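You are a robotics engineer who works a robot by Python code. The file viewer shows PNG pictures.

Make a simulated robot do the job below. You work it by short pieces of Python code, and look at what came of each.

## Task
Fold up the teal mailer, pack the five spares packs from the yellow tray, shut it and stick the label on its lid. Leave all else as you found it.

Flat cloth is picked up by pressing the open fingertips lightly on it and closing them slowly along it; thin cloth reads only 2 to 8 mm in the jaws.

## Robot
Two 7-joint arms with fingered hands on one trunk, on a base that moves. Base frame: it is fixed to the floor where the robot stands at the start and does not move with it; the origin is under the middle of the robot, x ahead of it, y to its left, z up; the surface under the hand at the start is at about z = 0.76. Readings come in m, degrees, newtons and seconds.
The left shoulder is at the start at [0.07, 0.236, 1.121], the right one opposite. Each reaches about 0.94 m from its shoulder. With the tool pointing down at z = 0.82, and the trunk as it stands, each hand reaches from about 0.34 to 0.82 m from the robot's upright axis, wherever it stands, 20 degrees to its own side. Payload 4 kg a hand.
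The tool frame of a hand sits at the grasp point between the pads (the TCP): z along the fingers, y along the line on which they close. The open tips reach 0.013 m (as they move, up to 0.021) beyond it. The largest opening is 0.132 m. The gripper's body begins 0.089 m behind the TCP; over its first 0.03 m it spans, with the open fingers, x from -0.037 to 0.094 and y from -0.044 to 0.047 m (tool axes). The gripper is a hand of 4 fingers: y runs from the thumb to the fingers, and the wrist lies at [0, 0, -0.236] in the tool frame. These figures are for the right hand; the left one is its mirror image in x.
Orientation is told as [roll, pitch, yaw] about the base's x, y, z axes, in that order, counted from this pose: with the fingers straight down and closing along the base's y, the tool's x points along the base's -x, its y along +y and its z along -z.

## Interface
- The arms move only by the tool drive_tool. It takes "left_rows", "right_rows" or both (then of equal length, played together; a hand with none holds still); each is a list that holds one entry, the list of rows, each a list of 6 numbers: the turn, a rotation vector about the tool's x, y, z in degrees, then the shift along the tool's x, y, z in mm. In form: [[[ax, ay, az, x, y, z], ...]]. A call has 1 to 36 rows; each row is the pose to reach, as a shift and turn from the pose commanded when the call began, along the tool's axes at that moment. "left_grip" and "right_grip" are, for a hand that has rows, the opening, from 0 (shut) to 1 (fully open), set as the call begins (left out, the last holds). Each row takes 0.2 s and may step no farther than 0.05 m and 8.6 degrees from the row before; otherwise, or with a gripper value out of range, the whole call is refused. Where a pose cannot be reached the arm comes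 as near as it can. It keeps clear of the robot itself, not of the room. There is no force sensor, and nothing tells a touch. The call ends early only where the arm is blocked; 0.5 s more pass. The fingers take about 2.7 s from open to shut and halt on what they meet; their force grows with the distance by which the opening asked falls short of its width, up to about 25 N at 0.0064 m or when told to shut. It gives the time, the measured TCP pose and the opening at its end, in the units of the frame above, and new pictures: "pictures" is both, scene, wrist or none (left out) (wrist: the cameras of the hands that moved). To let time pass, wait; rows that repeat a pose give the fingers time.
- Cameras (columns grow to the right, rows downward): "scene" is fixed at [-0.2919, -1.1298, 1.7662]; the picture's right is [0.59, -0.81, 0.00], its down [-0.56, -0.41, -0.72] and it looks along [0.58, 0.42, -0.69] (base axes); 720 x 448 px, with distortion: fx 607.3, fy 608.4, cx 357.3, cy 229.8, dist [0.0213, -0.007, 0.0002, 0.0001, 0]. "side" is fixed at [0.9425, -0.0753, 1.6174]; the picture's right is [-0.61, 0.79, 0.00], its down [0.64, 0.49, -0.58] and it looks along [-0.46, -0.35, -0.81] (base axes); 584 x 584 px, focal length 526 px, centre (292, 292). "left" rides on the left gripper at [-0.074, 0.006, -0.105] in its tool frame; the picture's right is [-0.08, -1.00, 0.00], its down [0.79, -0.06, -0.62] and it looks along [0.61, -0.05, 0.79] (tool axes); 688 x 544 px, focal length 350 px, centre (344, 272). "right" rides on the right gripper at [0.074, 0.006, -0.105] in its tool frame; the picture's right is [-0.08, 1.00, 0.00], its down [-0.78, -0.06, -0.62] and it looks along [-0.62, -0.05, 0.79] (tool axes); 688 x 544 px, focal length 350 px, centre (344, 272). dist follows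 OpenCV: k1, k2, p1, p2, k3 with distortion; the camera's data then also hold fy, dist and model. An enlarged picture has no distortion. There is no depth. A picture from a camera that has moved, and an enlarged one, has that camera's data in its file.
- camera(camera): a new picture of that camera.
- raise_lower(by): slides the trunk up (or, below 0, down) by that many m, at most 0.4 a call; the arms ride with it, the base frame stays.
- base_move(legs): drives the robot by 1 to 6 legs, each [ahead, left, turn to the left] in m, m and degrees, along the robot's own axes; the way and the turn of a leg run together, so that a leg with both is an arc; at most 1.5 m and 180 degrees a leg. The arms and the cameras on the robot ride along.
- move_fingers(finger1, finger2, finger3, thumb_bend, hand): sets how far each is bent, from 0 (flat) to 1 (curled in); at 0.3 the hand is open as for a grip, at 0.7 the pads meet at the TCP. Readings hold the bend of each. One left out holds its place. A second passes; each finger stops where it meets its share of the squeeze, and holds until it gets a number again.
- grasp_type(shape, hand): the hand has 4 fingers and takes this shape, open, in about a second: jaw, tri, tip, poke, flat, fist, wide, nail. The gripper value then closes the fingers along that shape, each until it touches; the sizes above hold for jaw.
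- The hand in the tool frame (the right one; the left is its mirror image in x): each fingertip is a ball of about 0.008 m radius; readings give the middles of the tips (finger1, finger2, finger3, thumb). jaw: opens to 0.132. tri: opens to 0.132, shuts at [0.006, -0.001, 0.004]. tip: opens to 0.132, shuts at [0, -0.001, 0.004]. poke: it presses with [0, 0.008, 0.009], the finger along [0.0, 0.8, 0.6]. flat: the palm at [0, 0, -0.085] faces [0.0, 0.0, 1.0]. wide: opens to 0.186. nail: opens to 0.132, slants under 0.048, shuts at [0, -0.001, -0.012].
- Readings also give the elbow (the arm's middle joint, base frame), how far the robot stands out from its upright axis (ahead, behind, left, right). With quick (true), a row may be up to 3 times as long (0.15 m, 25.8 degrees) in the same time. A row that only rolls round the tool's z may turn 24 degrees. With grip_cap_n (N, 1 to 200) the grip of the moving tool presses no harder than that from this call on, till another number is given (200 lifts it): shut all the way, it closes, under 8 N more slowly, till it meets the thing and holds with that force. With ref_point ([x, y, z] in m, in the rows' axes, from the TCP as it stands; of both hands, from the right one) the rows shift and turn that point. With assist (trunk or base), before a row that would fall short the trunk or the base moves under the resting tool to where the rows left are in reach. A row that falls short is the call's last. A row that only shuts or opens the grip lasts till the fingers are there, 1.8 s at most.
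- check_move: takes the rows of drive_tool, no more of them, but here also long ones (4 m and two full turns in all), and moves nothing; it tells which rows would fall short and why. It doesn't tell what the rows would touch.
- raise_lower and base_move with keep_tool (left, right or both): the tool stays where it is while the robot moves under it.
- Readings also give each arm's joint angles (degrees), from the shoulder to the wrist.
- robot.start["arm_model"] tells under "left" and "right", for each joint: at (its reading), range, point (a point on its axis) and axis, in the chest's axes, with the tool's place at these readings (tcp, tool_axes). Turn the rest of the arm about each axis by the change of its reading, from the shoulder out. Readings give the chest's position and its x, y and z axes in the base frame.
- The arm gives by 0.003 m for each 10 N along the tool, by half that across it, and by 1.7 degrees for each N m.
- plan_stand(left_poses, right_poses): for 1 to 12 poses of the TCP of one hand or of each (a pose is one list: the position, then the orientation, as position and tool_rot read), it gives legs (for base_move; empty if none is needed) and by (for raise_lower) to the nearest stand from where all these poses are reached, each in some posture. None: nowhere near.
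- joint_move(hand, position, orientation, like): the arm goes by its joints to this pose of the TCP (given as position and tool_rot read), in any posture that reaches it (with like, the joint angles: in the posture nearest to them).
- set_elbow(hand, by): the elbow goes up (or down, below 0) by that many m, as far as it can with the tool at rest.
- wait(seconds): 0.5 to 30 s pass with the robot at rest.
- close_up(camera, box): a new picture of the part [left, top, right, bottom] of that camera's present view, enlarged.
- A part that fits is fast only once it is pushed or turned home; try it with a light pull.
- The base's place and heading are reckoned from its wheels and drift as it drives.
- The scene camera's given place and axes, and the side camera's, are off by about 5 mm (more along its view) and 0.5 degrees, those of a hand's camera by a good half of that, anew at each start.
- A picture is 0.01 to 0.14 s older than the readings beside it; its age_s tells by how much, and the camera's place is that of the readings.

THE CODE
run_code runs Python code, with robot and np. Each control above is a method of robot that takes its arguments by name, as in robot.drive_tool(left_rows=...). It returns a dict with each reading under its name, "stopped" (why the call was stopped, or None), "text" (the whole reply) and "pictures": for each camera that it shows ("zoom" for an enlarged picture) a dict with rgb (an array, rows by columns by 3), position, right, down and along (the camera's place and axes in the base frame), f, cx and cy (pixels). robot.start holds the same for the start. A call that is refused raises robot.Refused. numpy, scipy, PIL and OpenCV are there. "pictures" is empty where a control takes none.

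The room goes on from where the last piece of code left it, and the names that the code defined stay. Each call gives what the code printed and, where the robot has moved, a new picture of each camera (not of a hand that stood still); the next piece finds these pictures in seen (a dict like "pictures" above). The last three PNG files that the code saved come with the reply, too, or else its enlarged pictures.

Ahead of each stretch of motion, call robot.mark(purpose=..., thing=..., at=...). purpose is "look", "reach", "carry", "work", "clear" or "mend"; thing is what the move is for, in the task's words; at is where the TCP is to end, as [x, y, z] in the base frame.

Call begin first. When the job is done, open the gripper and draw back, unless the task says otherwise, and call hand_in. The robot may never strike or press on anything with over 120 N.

Request:
begin()

```text
The code runs in /workdir/runs/start0.
time_s: 0.0
left_position: [0.4845, -0.0337, 0.9744]
left_tool_rot: [0.1, 0.0, 0.0]
left_gripper_width: 0.1318
left_shape: jaw
left_bend: [0.3, 0.3, 0.3, 0.3]
left_fingertips: [[-0.0229, 0.0745, 0.005], [0.0001, 0.0739, 0.0055], [0.024, 0.0745, 0.0049], [-0.0002, -0.0761, 0.0036]]
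left_joint angles: [124.3, 5.1, -104.2, 92.5, -77.6, 33.5, -93.2]
left_elbow: [0.364, 0.2338, 1.3085]
right_position: [0.4093, -0.4415, 0.9093]
right_tool_rot: [0.1, 0.1, 0.1]
right_gripper_width: 0.132
right_shape: jaw
right_bend: [0.3, 0.3, 0.3, 0.3]
right_fingertips: [[0.023, 0.0733, 0.0049], [0.0007, 0.0739, 0.0056], [-0.0236, 0.0739, 0.0052], [-0.0005, -0.075, 0.0039]]
right_joint angles: [-11.1, 124.4, 5.8, 119.6, -65.8, 25.2, 40.4]
right_elbow: [0.1378, -0.5234, 1.3107]
trunk travel left (down, up): [-0.6, 0.34]
robot x, y, heading: [0.0015, -0.0009, -0.1]
stands out: [0.585, 0.288, 0.303, 0.607]
chest position: [0.003, -0.0004, 1.1206]
chest axes: [[1.0, 0.0, -0.003], [0.0, 1.0, 0.0017], [0.003, -0.0017, 1.0]]
at 0 s; pictures: scene, right, left, side
```

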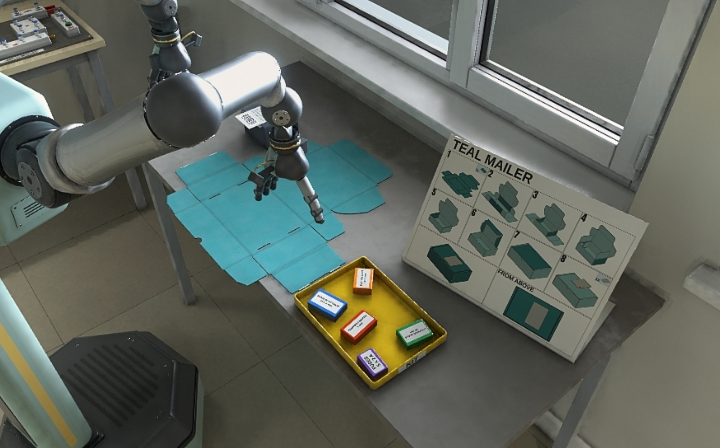

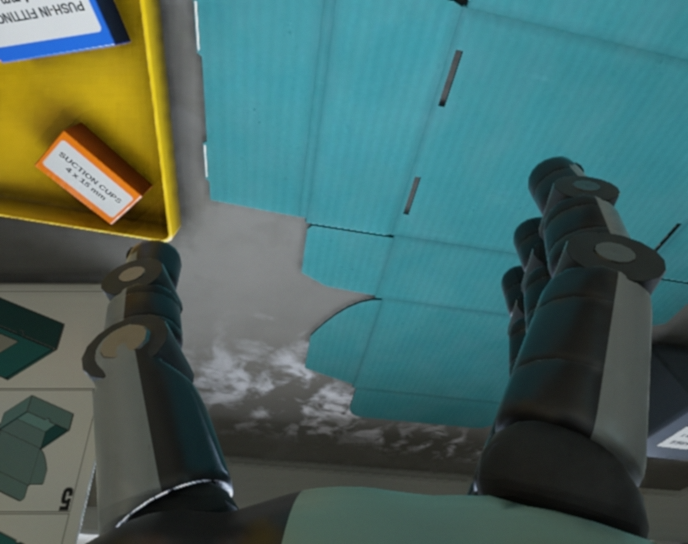

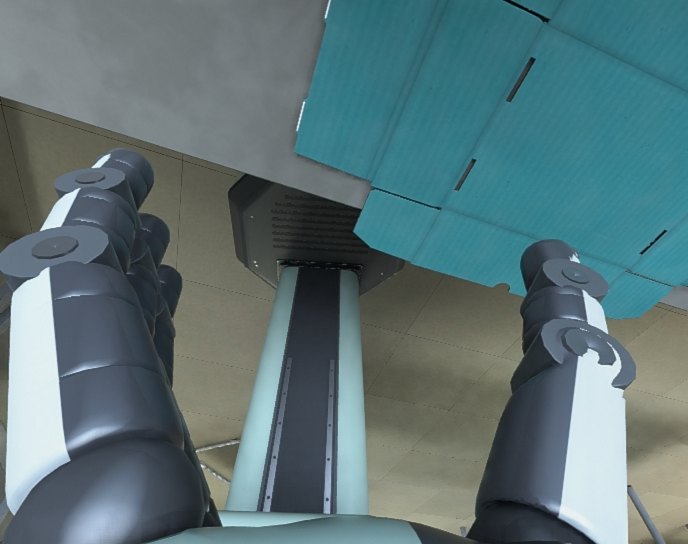

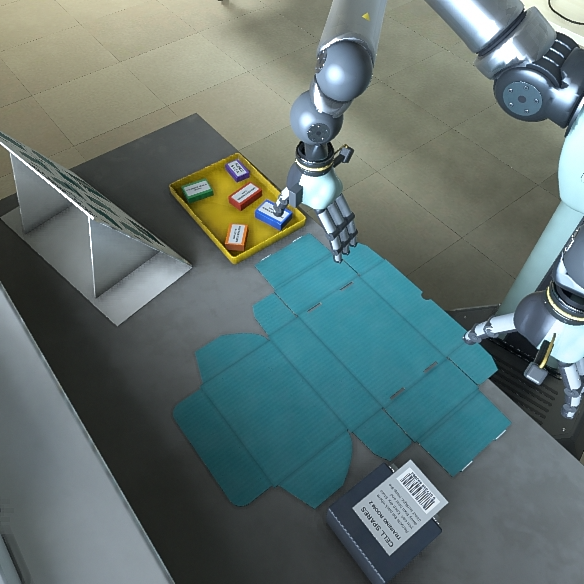

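```python
from PIL import Image
import json
def save(p,name):
    Image.fromarray(np.asarray(p['rgb']).astype('uint8')).save(name)
r=robot.close_up(camera='scene',box=[395,125,655,370]); save(r['pictures']['zoom'],'card.png')
print({k:(v if k!='rgb' else v.shape) for k,v in r['pictures']['zoom'].items()})
r=robot.close_up(camera='scene',box=[420,150,540,260]); save(r['pictures']['zoom'],'card1.png')
r=robot.close_up(camera='scene',box=[510,180,640,320]); save(r['pictures']['zoom'],'card2.png')
print(robot.start.keys())
print(robot.start['arm_model'])
```

```text
{'position': array([-0.2919, -1.1298,  1.7662]), 'right': array([ 0.5903, -0.8072,  0.    ]), 'down': array([-0.5603, -0.4098, -0.7198]), 'along': array([ 0.581 ,  0.4249, -0.6941]), 'f': 1118.9, 'cx': 52.2, 'cy': 192.4, 'age_s': 0.04, 'rgb': (450, 720, 3)}
dict_keys(['stopped', 'text', 'time_s', 'left_position', 'left_tool_rot', 'left_gripper_width', 'left_shape', 'left_bend', 'left_fingertips', 'left_joint angles', 'left_elbow', 'right_position', 'right_tool_rot', 'right_gripper_width', 'right_shape', 'right_bend', 'right_fingertips', 'right_joint angles', 'right_elbow', 'trunk travel left (down, up)', 'robot x, y, heading', 'stands out', 'chest position', 'chest axes', 'pictures', 'arm_model'])
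{'left': {'at': [124.29, 5.11, -104.24, 92.47, -77.56, 33.53, -93.23], 'range': [[-66.0, 170.0], [-23.0, 147.0], [-147.0, 147.0], [2.0, 144.0], [-84.0, 84.0], [-115.0, 115.0], [-172.0, 172.0]], 'point': [[0.0666, 0.1642, 0.0002], [0.0666, 0.2375, 0.0001], [0.1522, 0.2468, 0.0588], [0.3585, 0.2384, 0.191], [0.4335, -0.0314, 0.1591], [0.4771, -0.0291, 0.0938], [0.4774, -0.0293, 0.0389]], 'axis': [[0.0, -1.0, 0.0017], [-0.5659, 0.0014, 0.8245], [-0.8212, -0.0901, -0.5635], [0.5304, 0.2436, -0.812], [-0.8295, -0.0484, -0.5564], [-0.0565, 0.9984, -0.0026], [-0.005, 0.0024, 1.0]], 'slides': [False, False, False, False, False, False, False], 'tcp': [0.4783, -0.0297, -0.1425], 'tool_axes': [[-1.0, -0.0002, -0.005], [-0.0002, 1.0, -0.0024], [0.005, -0.0024, -1.0]]}, 'right': {'at': [-11.11, 124.41, 5.84, 119.63, -65.82, 25.25, 40.38], 'range': [[-66.0, 170.0], [-23.0, 147.0], [-147.0, 147.0], [2.0, 144.0], [-84.0, 84.0], [-115.0, 115.0], [-172.0, 172.0]], 'point': [[0.0666, -0.1603, 0.0008], [0.0666, -0.2336, 0.0009], [0.0778, -0.3194, 0.0589], [0.135, -0.518, 0.1908], [0.3802, -0.4115, 0.1014], [0.4023, -0.4371, 0.0305], [0.4026, -0.4373, -0.0245]], 'axis': [[0.0, -1.0, 0.0017], [-0.9819, 0.0003, 0.1897], [0.1072, -0.824, 0.5563], [0.0557, 0.5636, 0.8242], [0.5839, -0.6879, 0.431], [0.7616, 0.648, 0.0024], [0.005, -0.0022, -1.0]], 'slides': [False, False, False, False, False, False, False], 'tcp': [0.4035, -0.4377, -0.2058], 'tool_axes': [[-1.0, -0.0001, -0.005], [-0.0001, 1.0, -0.0022], [0.005, -0.0022, -1.0]]}}
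at 0 s; pictures: card.png, card1.png, card2.png
```

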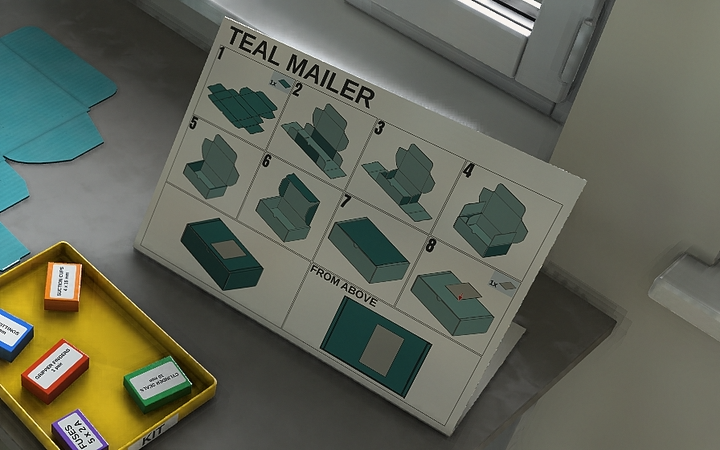

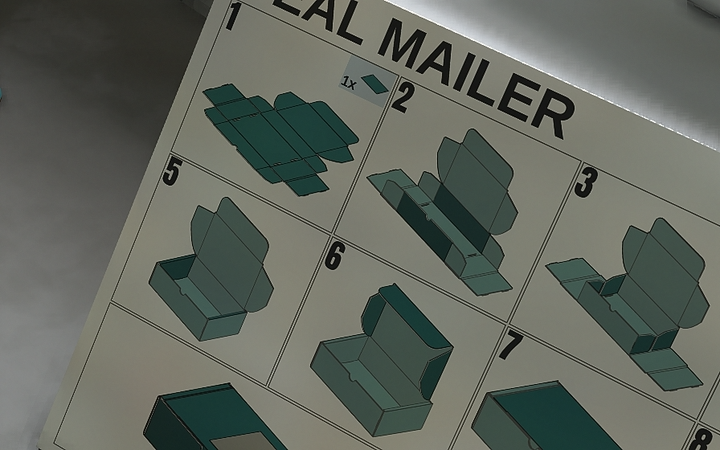

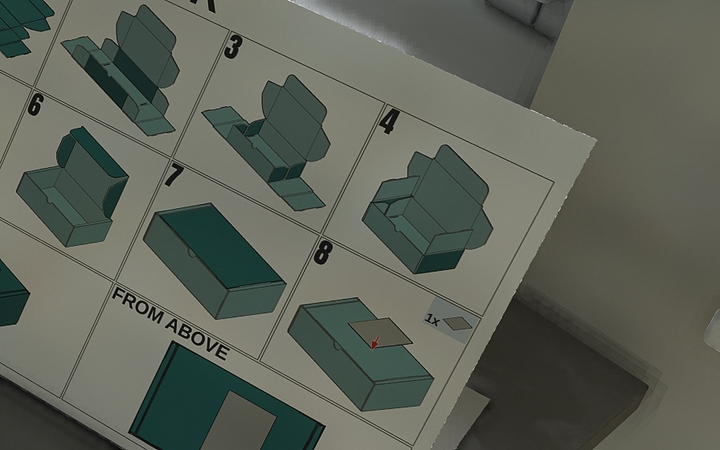

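```python
import cv2
def zoom(cam,box,name=None,scale=1):
    r=robot.close_up(camera=cam,box=[int(b) for b in box]); p=r['pictures']['zoom']
    if name:
        im=Image.fromarray(np.asarray(p['rgb']).astype('uint8'))
        if scale!=1: im=im.resize((int(im.width*scale),int(im.height*scale)),Image.LANCZOS)
        im.save(name)
    return p
a=zoom('scene',[470,165,590,240],'c1.png',1.6)
a=zoom('scene',[420,185,540,260],'c2.png',1.6)
a=zoom('scene',[490,260,610,350],'c3.png',1.6)
```

```text
at 0 s; pictures: c1.png, c2.png, c3.png
```

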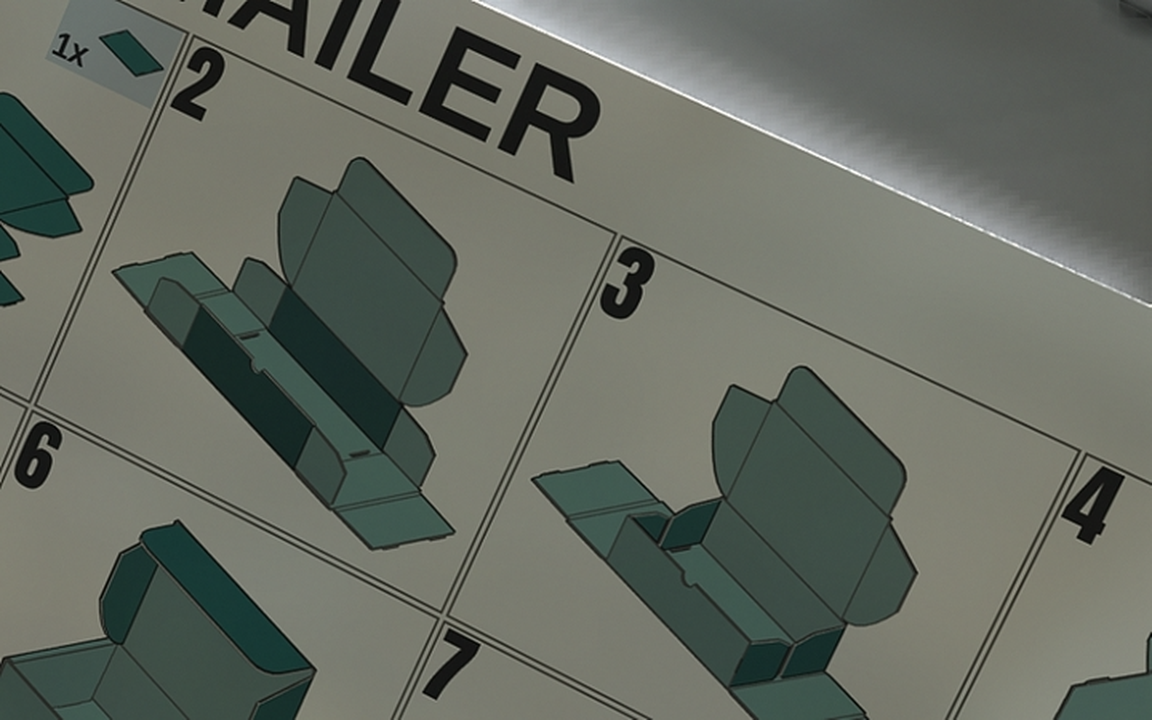

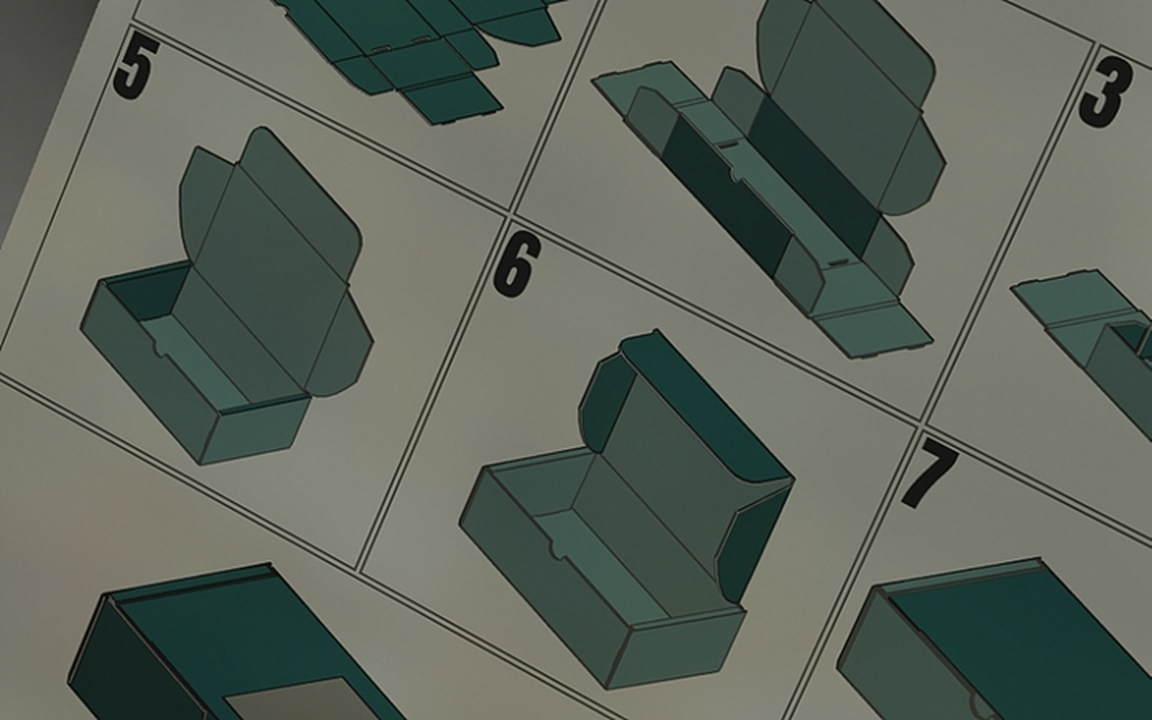

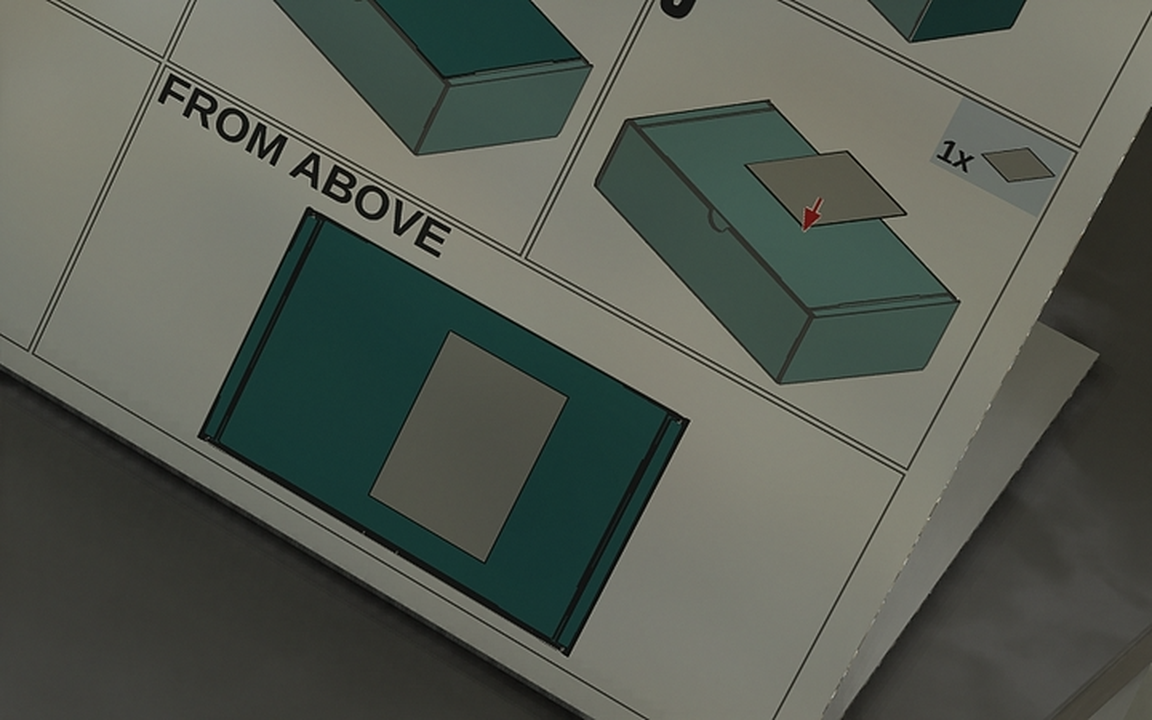

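```python
zs1=zoom('side',[160,220,530,590],'s1.png',1.8)
zs2=zoom('side',[310,440,470,584],'s2.png',1.5)
zs3=zoom('scene',[150,90,410,310],'s3.png',1.8)
for k,p in robot.start['pictures'].items(): print(k,{a:b for a,b in p.items() if a!='rgb'})
```

```text
Traceback (most recent call last):
  File "code3", line 1, in <module>
    zs1=zoom('side',[160,220,530,590],'s1.png',1.8)
  File "code2", line 3, in zoom
    r=robot.close_up(camera=cam,box=[int(b) for b in box]); p=r['pictures']['zoom']
Refused: 590 is not a number from 0 to 584
at 0 s; pictures: none, as the robot has not moved
```

```python
zs1=zoom('side',[160,214,530,584],'s1.png',1.8)
zs2=zoom('side',[310,440,454,584],'s2.png',1.5)
zs3=zoom('scene',[150,90,410,310],'s3.png',1.8)
for k,p in robot.start['pictures'].items(): print(k,{a:b for a,b in p.items() if a!='rgb'})
```

```text
scene {'position': array([-0.2919, -1.1298,  1.7662]), 'right': array([ 0.5903, -0.8072,  0.    ]), 'down': array([-0.5603, -0.4098, -0.7198]), 'along': array([ 0.581 ,  0.4249, -0.6941]), 'f': 607.3, 'cx': 357.3, 'cy': 229.8, 'fy': 608.4, 'dist': array([ 0.0213, -0.007 ,  0.0002,  0.0001,  0.    ]), 'model': 'radial', 'age_s': 0.04}
right {'position': array([ 0.3339, -0.4349,  1.0171]), 'right': array([0.0788, 0.9969, 0.0013]), 'down': array([ 0.7853, -0.0629,  0.6159]), 'along': array([ 0.6141, -0.0474, -0.7878]), 'f': 349.5, 'cx': 344.0, 'cy': 272.0, 'age_s': 0.029}
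left {'position': array([ 0.5574, -0.0267,  1.0815]), 'right': array([ 0.0785, -0.9969, -0.0015]), 'down': array([-0.7849, -0.0627,  0.6165]), 'along': array([-0.6147, -0.0473, -0.7873]), 'f': 349.5, 'cx': 344.0, 'cy': 272.0, 'age_s': 0.031}
side {'position': array([ 0.9425, -0.0753,  1.6174]), 'right': array([-0.608 ,  0.7939,  0.    ]), 'down': array([ 0.6446,  0.4936, -0.5838]), 'along': array([-0.4635, -0.3549, -0.8119]), 'f': 526.2, 'cx': 292.0, 'cy': 292.0, 'age_s': 0.037}
at 0 s; pictures: s1.png, s2.png, s3.png
```

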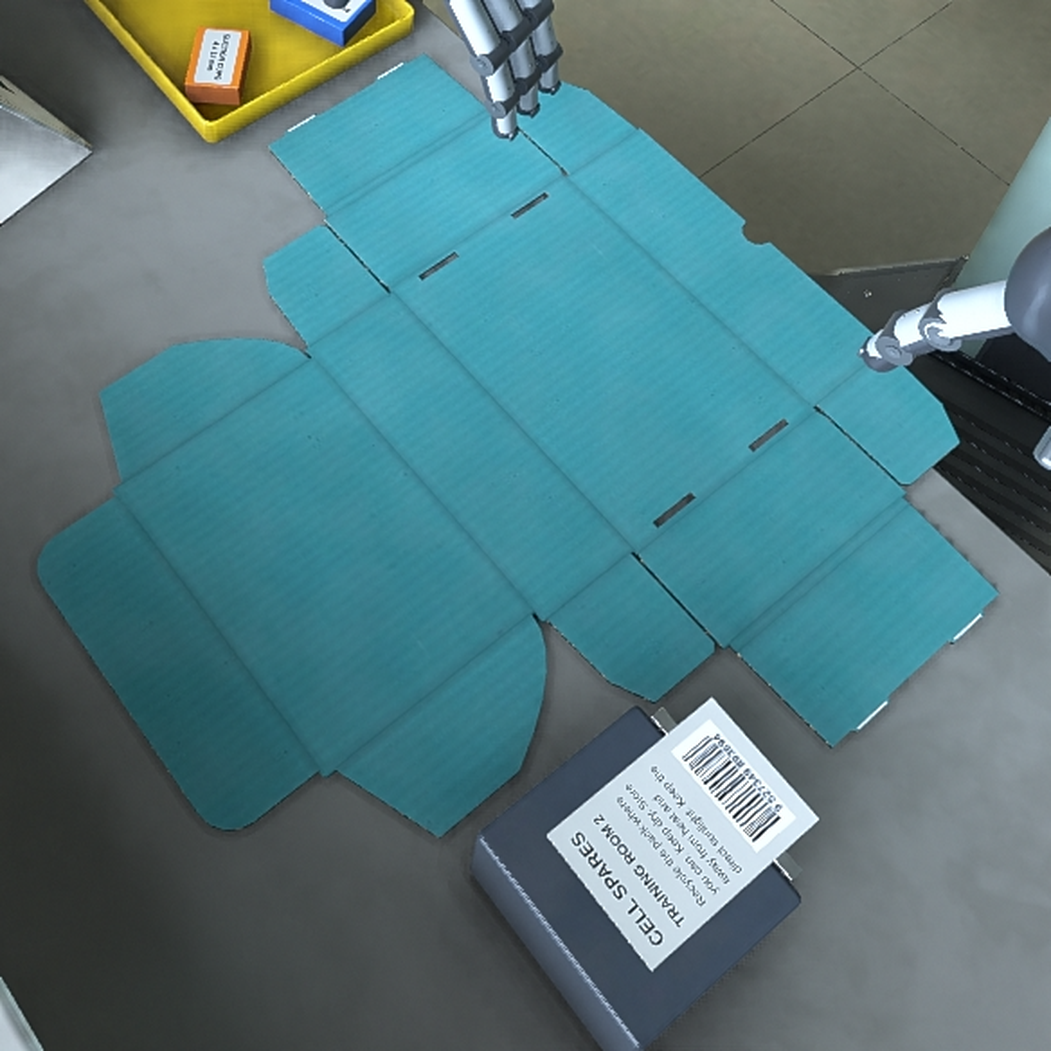

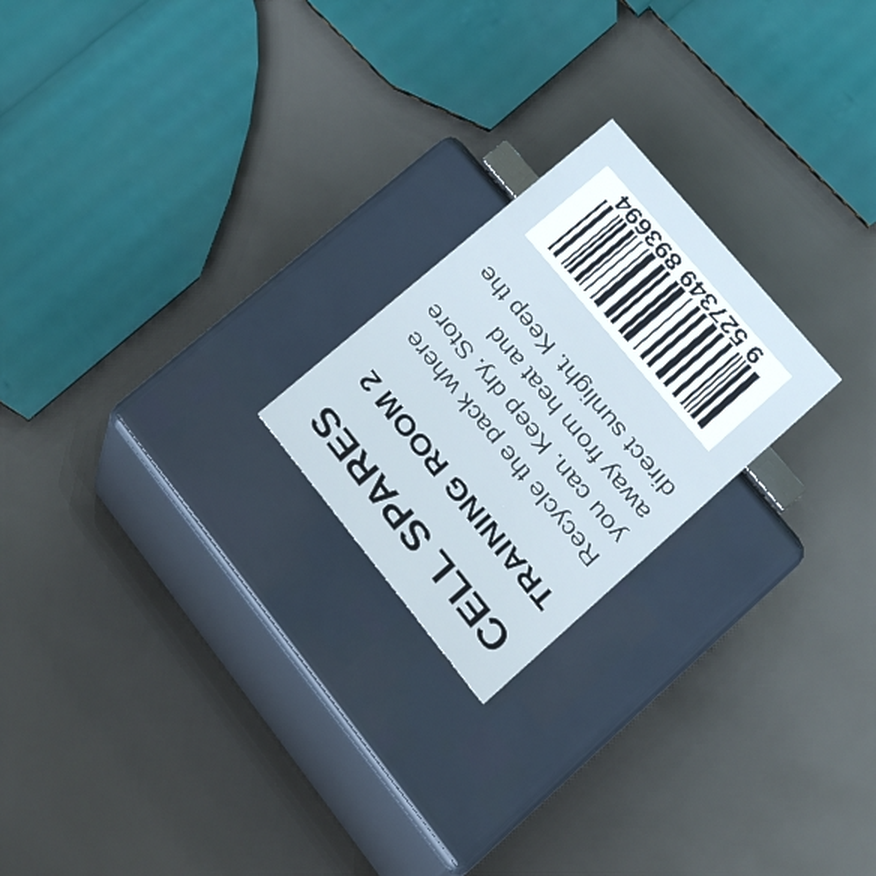

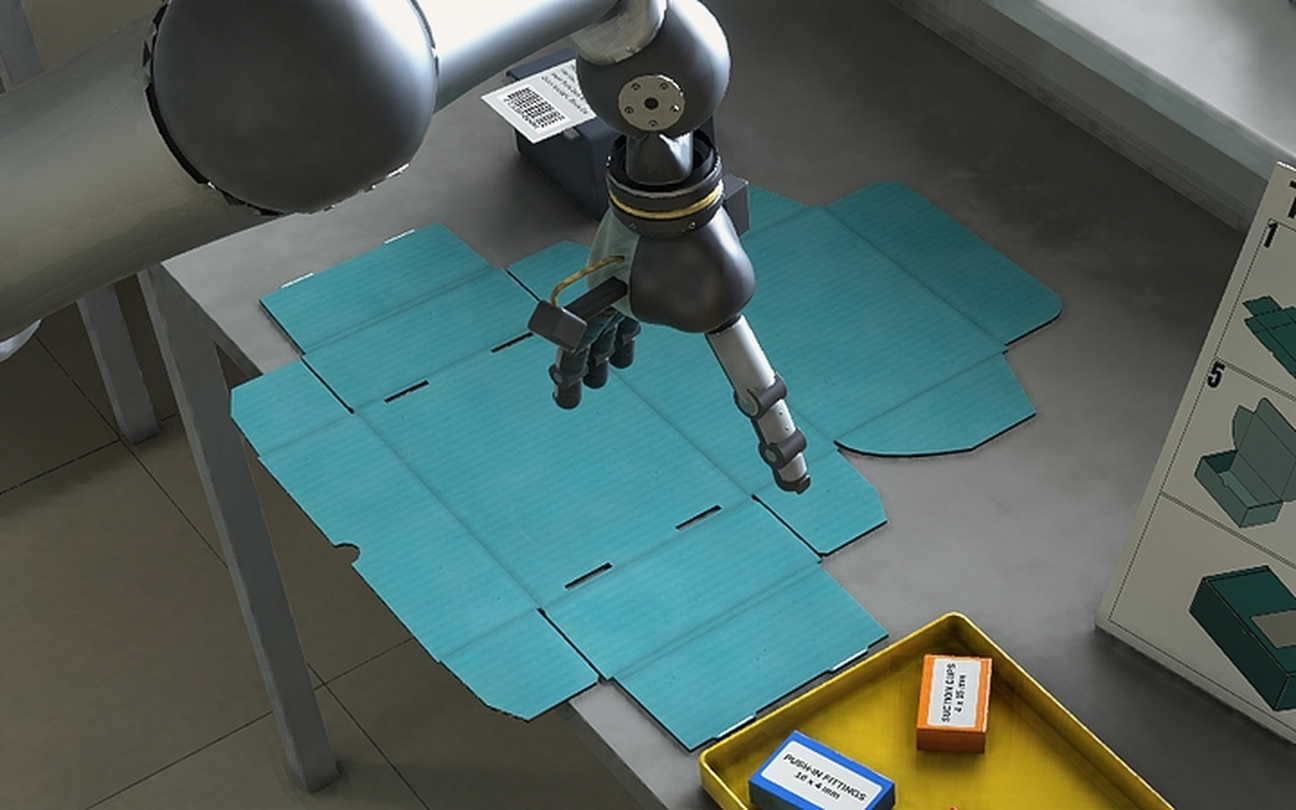

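```python
def ray(p,u,v):
    x=(u-p['cx'])/p['f']; y=(v-p['cy'])/p.get('fy',p['f'])
    if 'dist' in p:
        K=np.array([[p['f'],0,p['cx']],[0,p.get('fy',p['f']),p['cy']],[0,0,1]])
        x,y=cv2.undistortPoints(np.array([[[u,v]]],float),K,np.array(p['dist'],float))[0,0]
    d=np.array(p['along'])+x*np.array(p['right'])+y*np.array(p['down'])
    return np.array(p['position']),d/np.linalg.norm(d)
def onz(p,u,v,z):
    o,d=ray(p,u,v); return o+d*(z-o[2])/d[2]
def proj(p,P):
    P=np.asarray(P,float); q=P-np.array(p['position'])
    z=q@np.array(p['along']); x=q@np.array(p['right'])/z; y=q@np.array(p['down'])/z
    if 'dist' in p:
        k1,k2,p1,p2,k3=p['dist']; r2=x*x+y*y; s=1+k1*r2+k2*r2*r2+k3*r2**3
        x,y=x*s+2*p1*x*y+p2*(r2+2*x*x), y*s+p1*(r2+2*y*y)+2*p2*x*y
    return np.stack([p['cx']+p['f']*x,p['cy']+p.get('fy',p['f'])*y],-1)
def tri(obs):
    A=np.zeros((3,3));b=np.zeros(3);rs=[]
    for p,u,v in obs:
        o,d=ray(p,u,v);M=np.eye(3)-np.outer(d,d);A+=M;b+=M@o;rs.append((o,M))
    P=np.linalg.solve(A,b); return P,[round(float(np.linalg.norm(M@(P-o)))*1000,1) for o,M in rs]
def ortho(p,x0,x1,y0,y1,z,res=0.0006,grid=0.05):
    # up = +x, left = +y
    xs=np.arange(x1,x0,-res); ys=np.arange(y1,y0,-res)
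    X,Y=np.meshgrid(xs,ys,indexing='ij'); P=np.stack([X,Y,np.full_like(X,z)],-1)
    uv=proj(p,P).astype('float32')
    im=cv2.remap(np.asarray(p['rgb']).astype('uint8'),uv[...,0]-0.5,uv[...,1]-0.5,cv2.INTER_CUBIC)
    if grid:
        for x in np.arange(np.ceil(x0/grid)*grid,x1,grid):
            r=int(round((x1-x)/res)); cv2.line(im,(0,r),(12,r),(255,255,0),1); cv2.putText(im,'%.2f'%x,(14,r+4),0,0.4,(255,255,0),1)
            for y in np.arange(np.ceil(y0/grid)*grid,y1,grid):
                c=int(round((y1-y)/res)); cv2.drawMarker(im,(c,r),(255,0,0),0,6,1)
        for y in np.arange(np.ceil(y0/grid)*grid,y1,grid):
            c=int(round((y1-y)/res)); cv2.putText(im,'%.2f'%y,(c-18,14),0,0.4,(255,255,0),1)
    return im
S=robot.start['pictures']
s=1.8
pairs={'floor FR':((566,174),(541,610)),'floor BR':((390,291),(754,496)),'floor FL':((815,408),(353,412)),
'innerR back':((270,147),(888,636)),'innerL front':((998,596),(259,300)),'innerL back':((833,747),(441,223)),'lid hinge R':((310,357),(835,442)),'dustR':((100,391),(1036,413)),'slotL1':((768,435),(406,391)),'slotR1':((529,206),(588,576)),'slotR2':((438,266),(698,518)),'labelA':((713,697),(533,143)),'labelB':((819,818),(481,96))}
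for k,(a,b) in pairs.items():
    P,e=tri([(zs1,a[0]/s,a[1]/s),(zs3,b[0]/s,b[1]/s)]); print(k,P.round(4),e)
Image.fromarray(ortho(zs1,0.2,0.85,-0.6,0.2,0.762,0.0007)).save('o1.png')
Image.fromarray(ortho(zs3,0.2,0.85,-0.6,0.2,0.762,0.0007)).save('o2.png')
```

```text
floor FR [ 0.3373 -0.3673  0.7606] [1.9, 1.9]
floor BR [ 0.4945 -0.4079  0.76  ] [2.1, 2.1]
floor FL [ 0.3989 -0.1345  0.7594] [1.9, 1.9]
innerR back [ 0.4471 -0.5536  0.7595] [1.7, 1.7]
innerL front [0.4455 0.0126 0.7574] [2.0, 2.0]
innerL back [ 0.5875 -0.0259  0.7579] [3.7, 3.7]
lid hinge R [ 0.5678 -0.4184  0.7595] [1.5, 1.5]
dustR [ 0.6711 -0.511   0.7598] [1.3, 1.3]
slotL1 [ 0.435  -0.149   0.7602] [1.6, 1.6]
slotR1 [ 0.3767 -0.3717  0.7608] [0.9, 0.9]
slotR2 [ 0.4575 -0.3931  0.7605] [1.1, 1.1]
labelA [ 0.6322 -0.0917  0.8312] [2.6, 2.6]
labelB [ 0.6534 -0.0188  0.8318] [2.6, 2.6]
at 0 s; pictures: o1.png, o2.png
```

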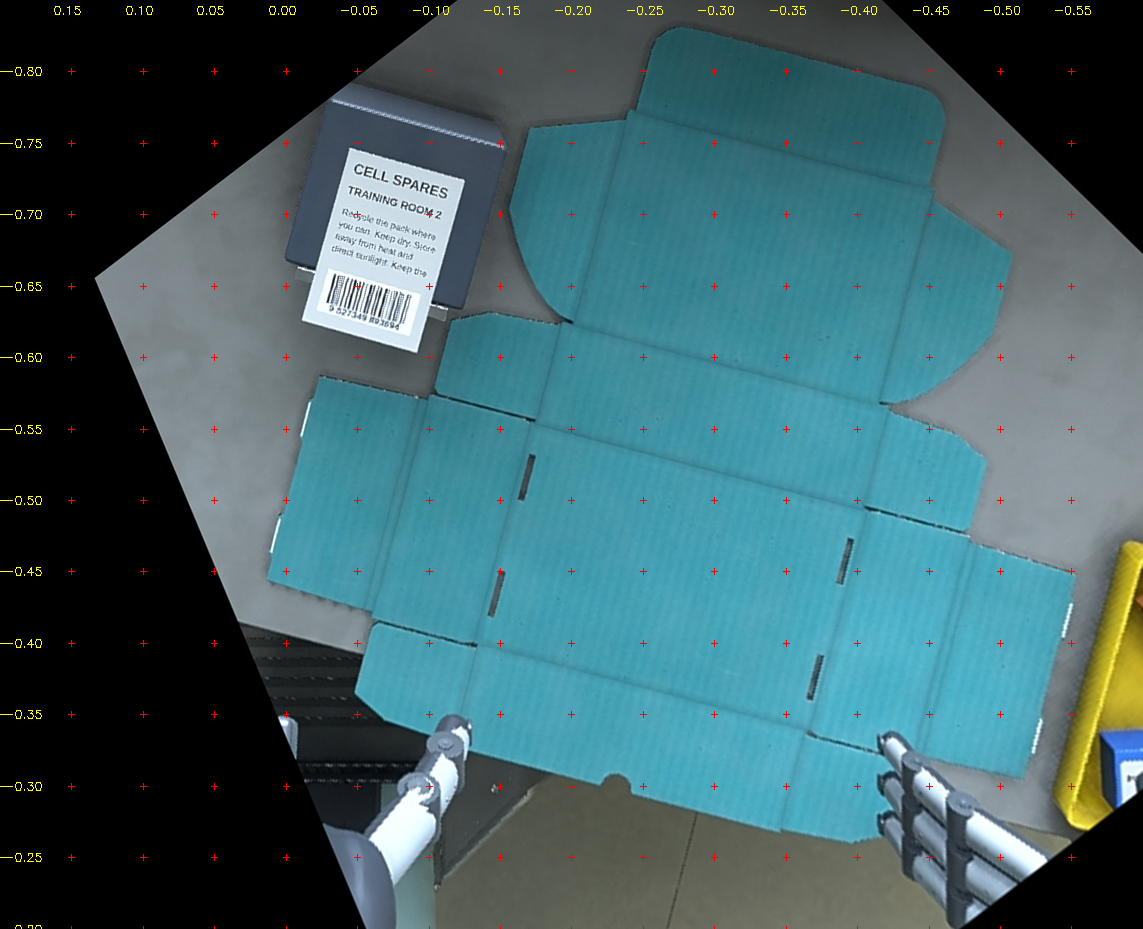

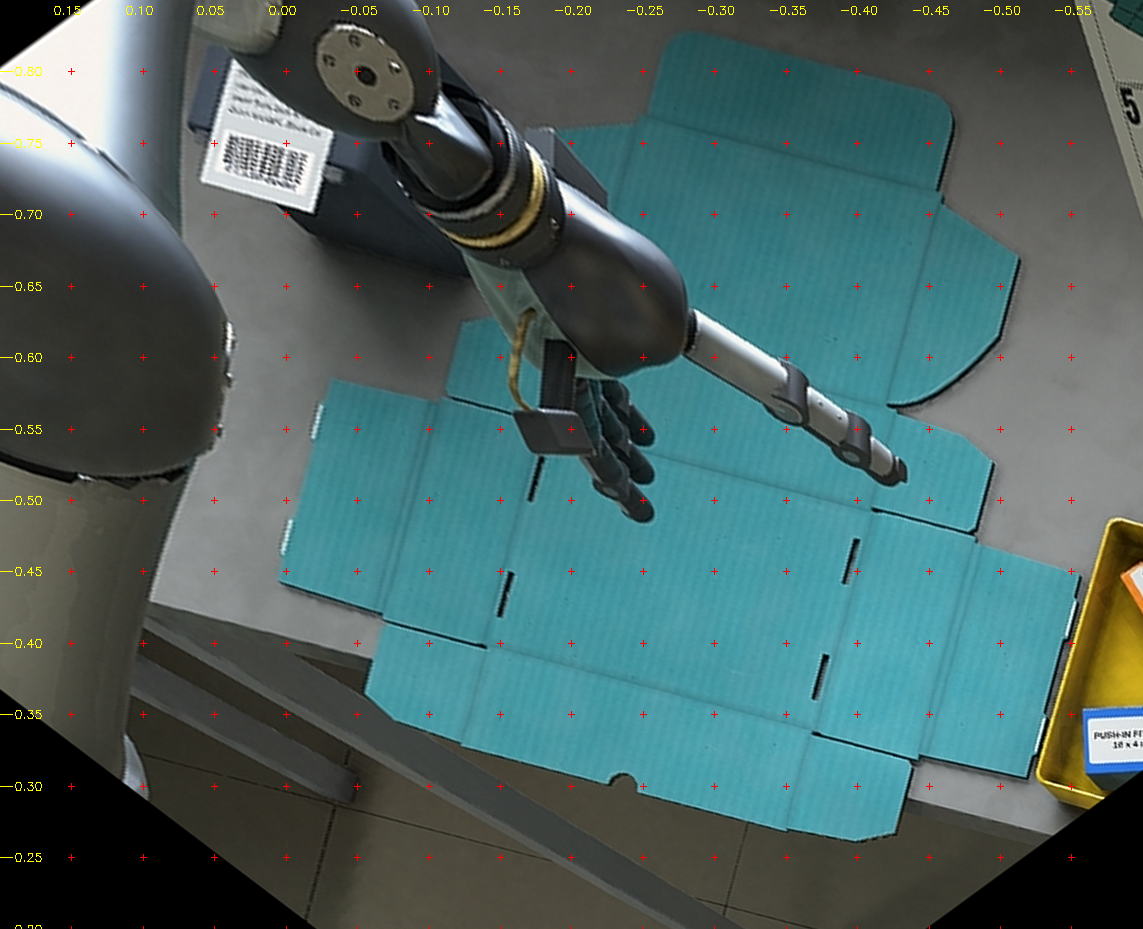

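```python
zr1=zoom('right',[170,0,480,245],'r1.png',1.5)
zr2=zoom('right',[250,200,540,430],'r2.png',1.5)
zl1=zoom('left',[270,0,600,260],'l1.png',1.5)
```

```text
at 0 s; pictures: r1.png, r2.png, l1.png
```

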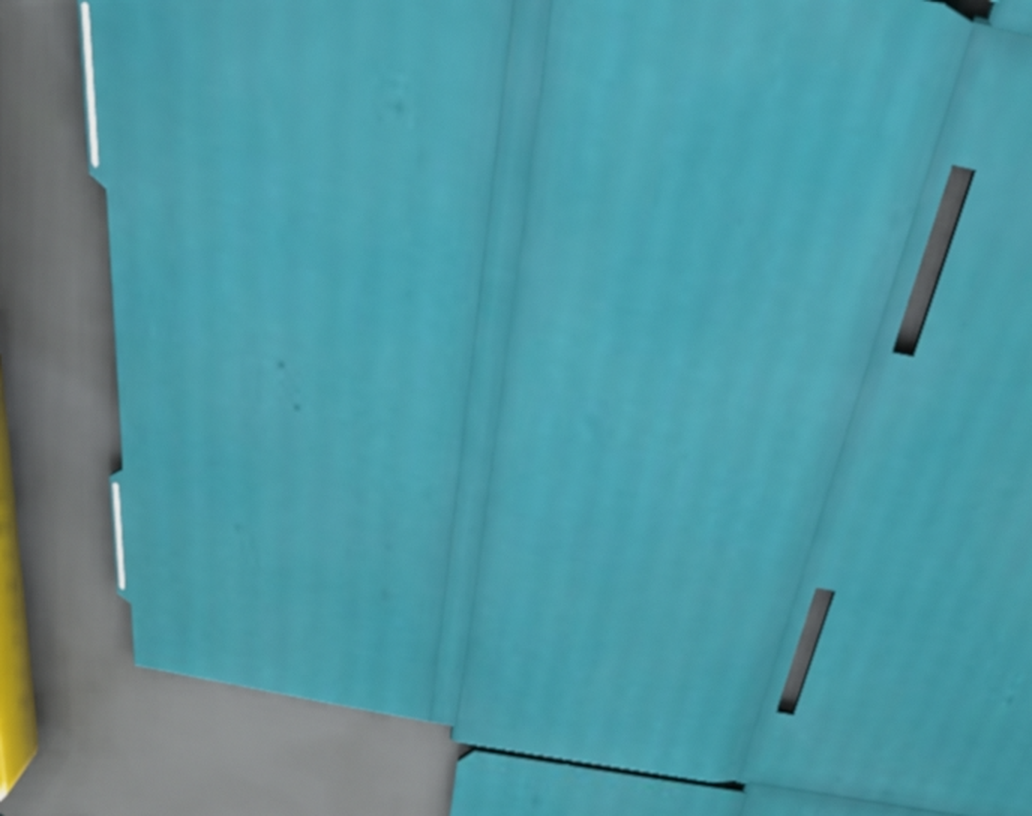

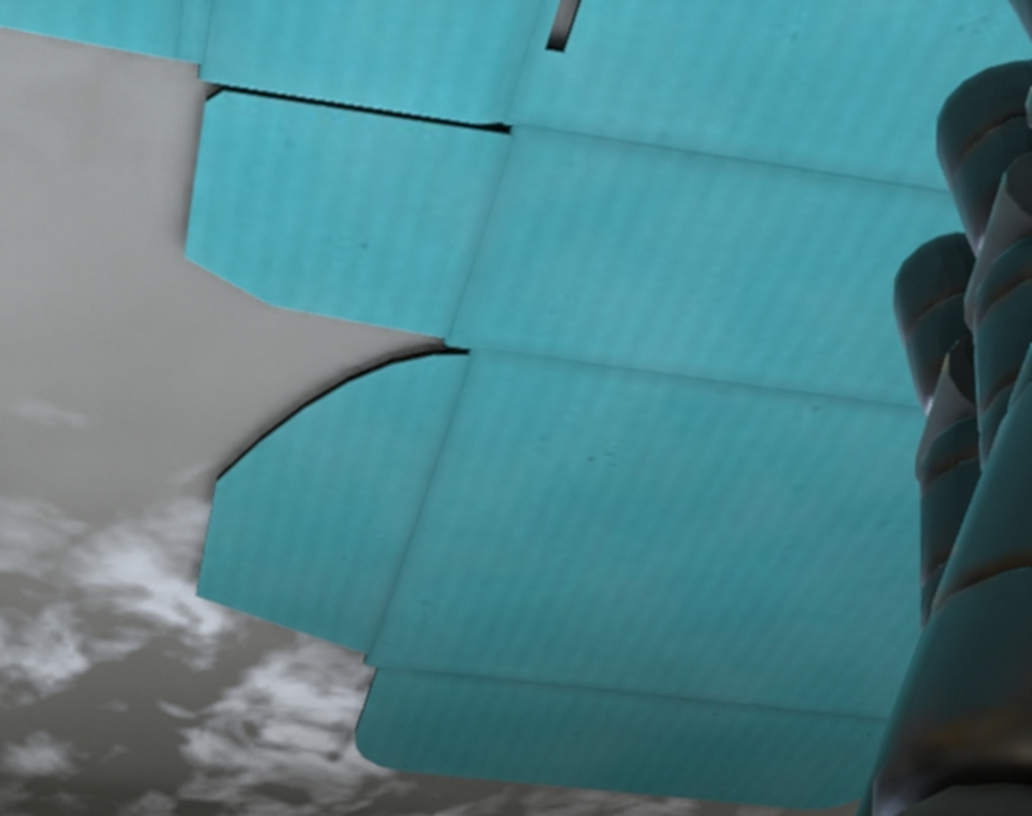

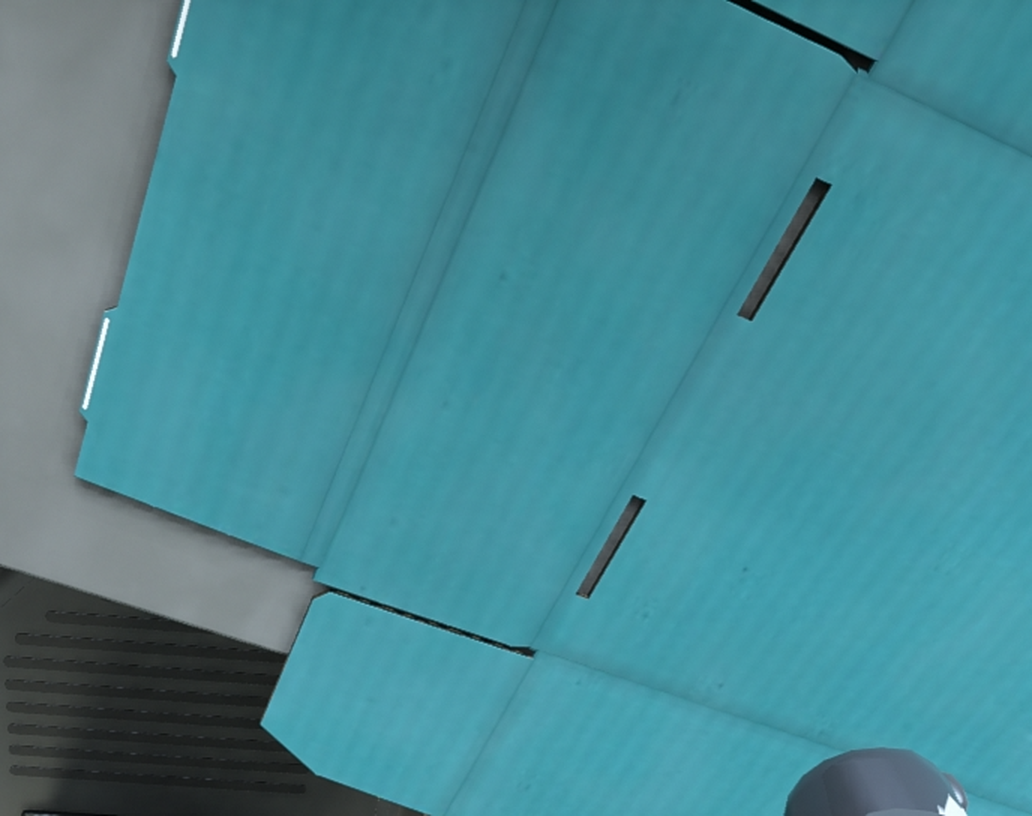

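```python
zh1=zoom('side',[260,140,390,270],'h1.png',1.5)
zh2=zoom('scene',[220,120,360,235],'h2.png',1.5)
zh3=zoom('side',[444,280,584,420],'h3.png',1.5)
```

```text
at 0 s; pictures: h1.png, h2.png, h3.png
```

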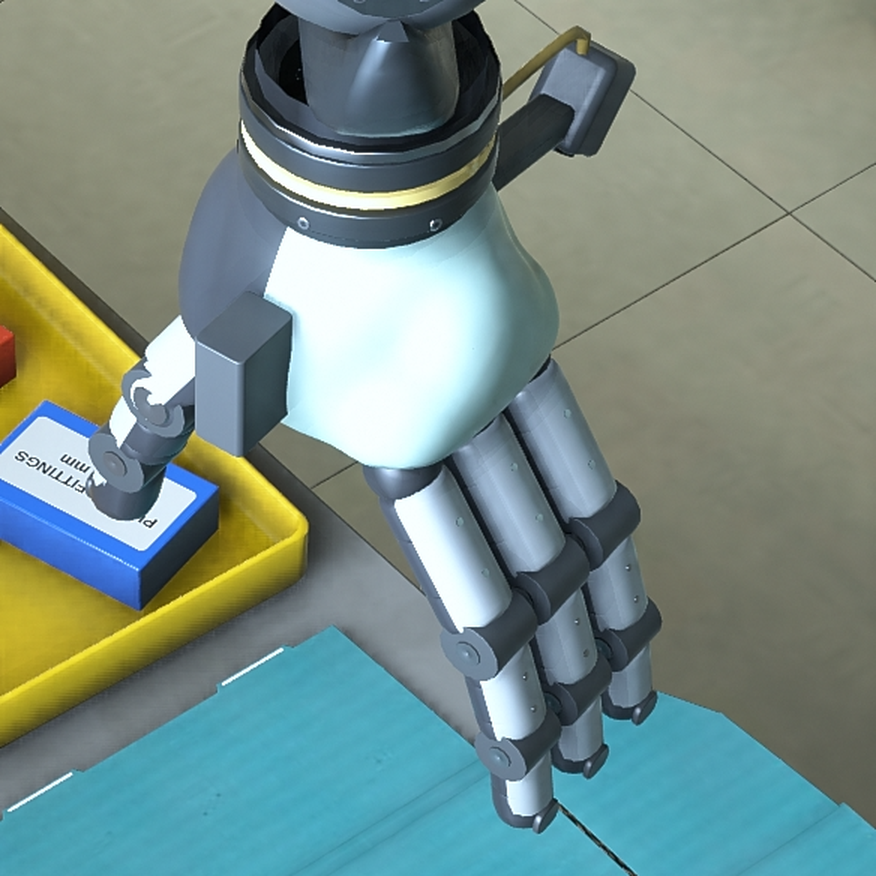

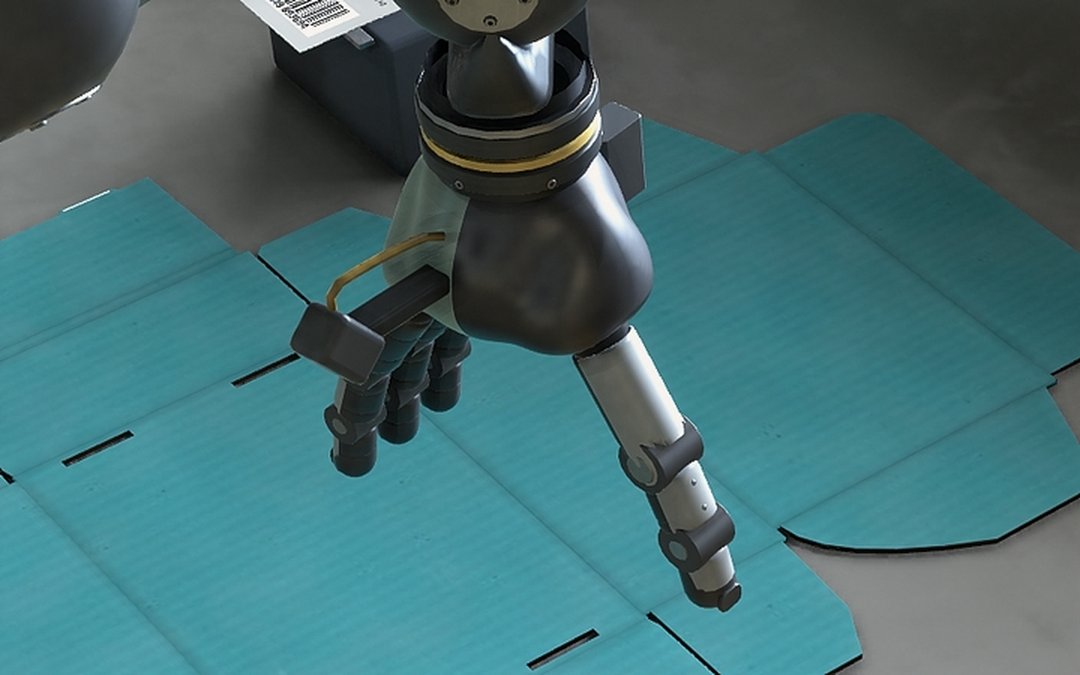

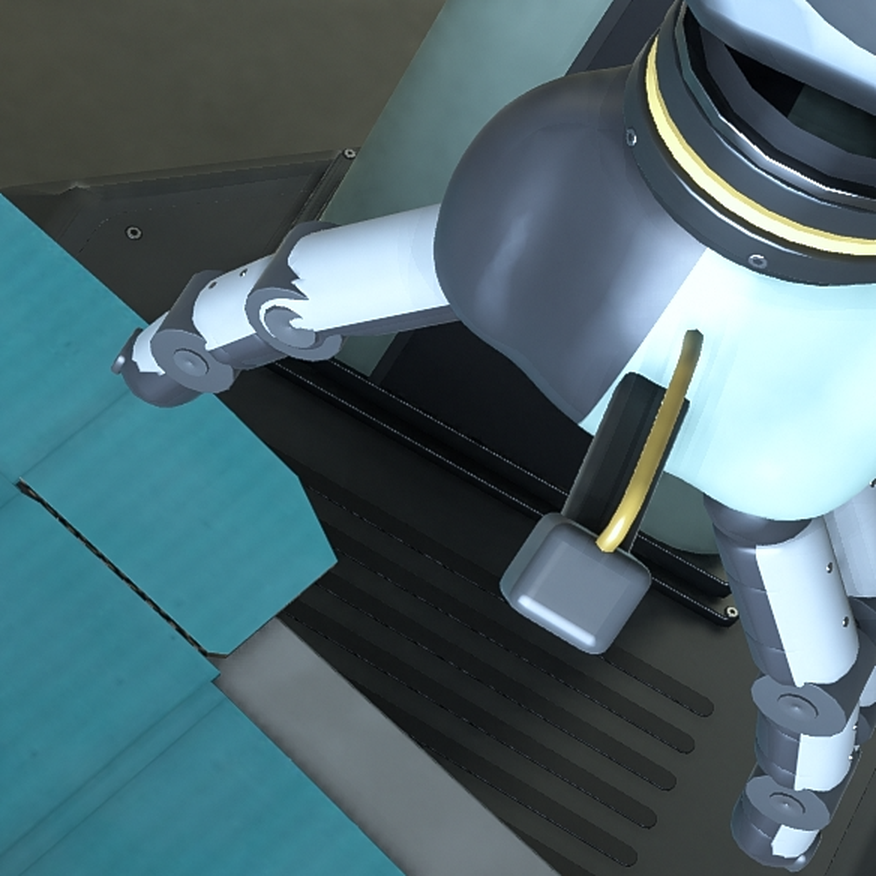

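```python
obs={
'slotR1':[(zs1,529/1.8,206/1.8),(zs3,588/1.8,576/1.8),(zr1,934/1.5,260/1.5)],
'slotR2':[(zs1,438/1.8,266/1.8),(zs3,698/1.8,518/1.8),(zr1,806/1.5,651/1.5)],
'slotL1':[(zs1,768/1.8,435/1.8),(zs3,406/1.8,391/1.8),(zl1,611/1.5,547/1.5)],
'slotL2':[(zs1,674/1.8,510/1.8),(zl1,784/1.5,249/1.5)],
'innerR back':[(zs1,270/1.8,147/1.8),(zs3,888/1.8,636/1.8),(zr1,135/1.5,665/1.5)],
'innerL front':[(zs1,998/1.8,596/1.8),(zs3,259/1.8,300/1.8),(zl1,76/1.5,476/1.5)],
'dustR':[(zs1,100/1.8,391/1.8),(zs3,1036/1.8,413/1.8),(zr2,197/1.5,595/1.5)]}
for k,o in obs.items():
    P,e=tri(o); print(k,P.round(4),e,' hand cam on z=.760:',onz(o[-1][0],o[-1][1],o[-1][2],0.760).round(4))
C0=np.array([0.4467,-0.2712]); TH=np.radians(-14.8)
def frame(c,th,z=0.757):
    T=np.eye(4);T[:3,:3]=[[np.cos(th),-np.sin(th),0],[np.sin(th),np.cos(th),0],[0,0,1]];T[:2,3]=c;T[2,3]=z;return T
BT=frame(C0,TH)
def B(u,v=None,w=None):
    q=np.array([u,v,w],float) if v is not None else np.array(u,float)
    return q@BT[:3,:3].T+BT[:3,3]
def toB(P): return (np.asarray(P,float)-BT[:3,3])@BT[:3,:3]
def orthoB(p,u0,u1,v0,v1,w,res=0.0006,grid=0.05):
    us=np.arange(u1,u0,-res); vs=np.arange(v1,v0,-res)
    U,V=np.meshgrid(us,vs,indexing='ij'); P=B(np.stack([U,V,np.full_like(U,w)],-1))
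    uv=proj(p,P).astype('float32')
    im=cv2.remap(np.asarray(p['rgb']).astype('uint8'),uv[...,0]-0.5,uv[...,1]-0.5,cv2.INTER_CUBIC)
    for x in np.arange(np.ceil(u0/grid)*grid,u1,grid):
        r=int(round((u1-x)/res)); cv2.putText(im,'%.2f'%x,(2,r+4),0,0.4,(255,255,0),1)
        for y in np.arange(np.ceil(v0/grid)*grid,v1,grid):
            c=int(round((v1-y)/res)); cv2.drawMarker(im,(c,r),(255,0,0),0,6,1)
    for y in np.arange(np.ceil(v0/grid)*grid,v1,grid):
        c=int(round((v1-y)/res)); cv2.putText(im,'%.2f'%y,(c-18,14),0,0.4,(255,255,0),1)
    return im
Image.fromarray(orthoB(zs1,-0.2,0.4,-0.35,0.35,0.003,0.0005)).save('o1.png')
Image.fromarray(orthoB(S['right'],-0.2,0.4,-0.35,0.35,0.003,0.0005)).save('o2.png')
Image.fromarray(orthoB(S['left'],-0.2,0.4,-0.35,0.35,0.003,0.0005)).save('o3.png')
```

```text
slotR1 [ 0.3781 -0.3706  0.7615] [1.3, 2.0, 2.2]  hand cam on z=.760: [ 0.38   -0.3685  0.76  ]
slotR2 [ 0.4588 -0.392   0.7615] [1.2, 2.2, 2.2]  hand cam on z=.760: [ 0.4615 -0.3901  0.76  ]
slotL1 [ 0.4347 -0.1503  0.7615] [2.6, 1.3, 1.8]  hand cam on z=.760: [ 0.4336 -0.1528  0.76  ]
slotL2 [ 0.5187 -0.1688  0.7691] [1.3, 1.3]  hand cam on z=.760: [ 0.5166 -0.1741  0.76  ]
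innerR back [ 0.4492 -0.5523  0.7603] [2.5, 2.6, 3.0]  hand cam on z=.760: [ 0.4523 -0.5514  0.76  ]
innerL front [0.4442 0.0115 0.7584] [2.5, 2.5, 2.3]  hand cam on z=.760: [0.4425 0.0106 0.76  ]
dustR [ 0.672  -0.5095  0.7605] [1.3, 2.4, 2.3]  hand cam on z=.760: [ 0.6745 -0.5078  0.76  ]
at 0 s; pictures: o1.png, o2.png, o3.png
```

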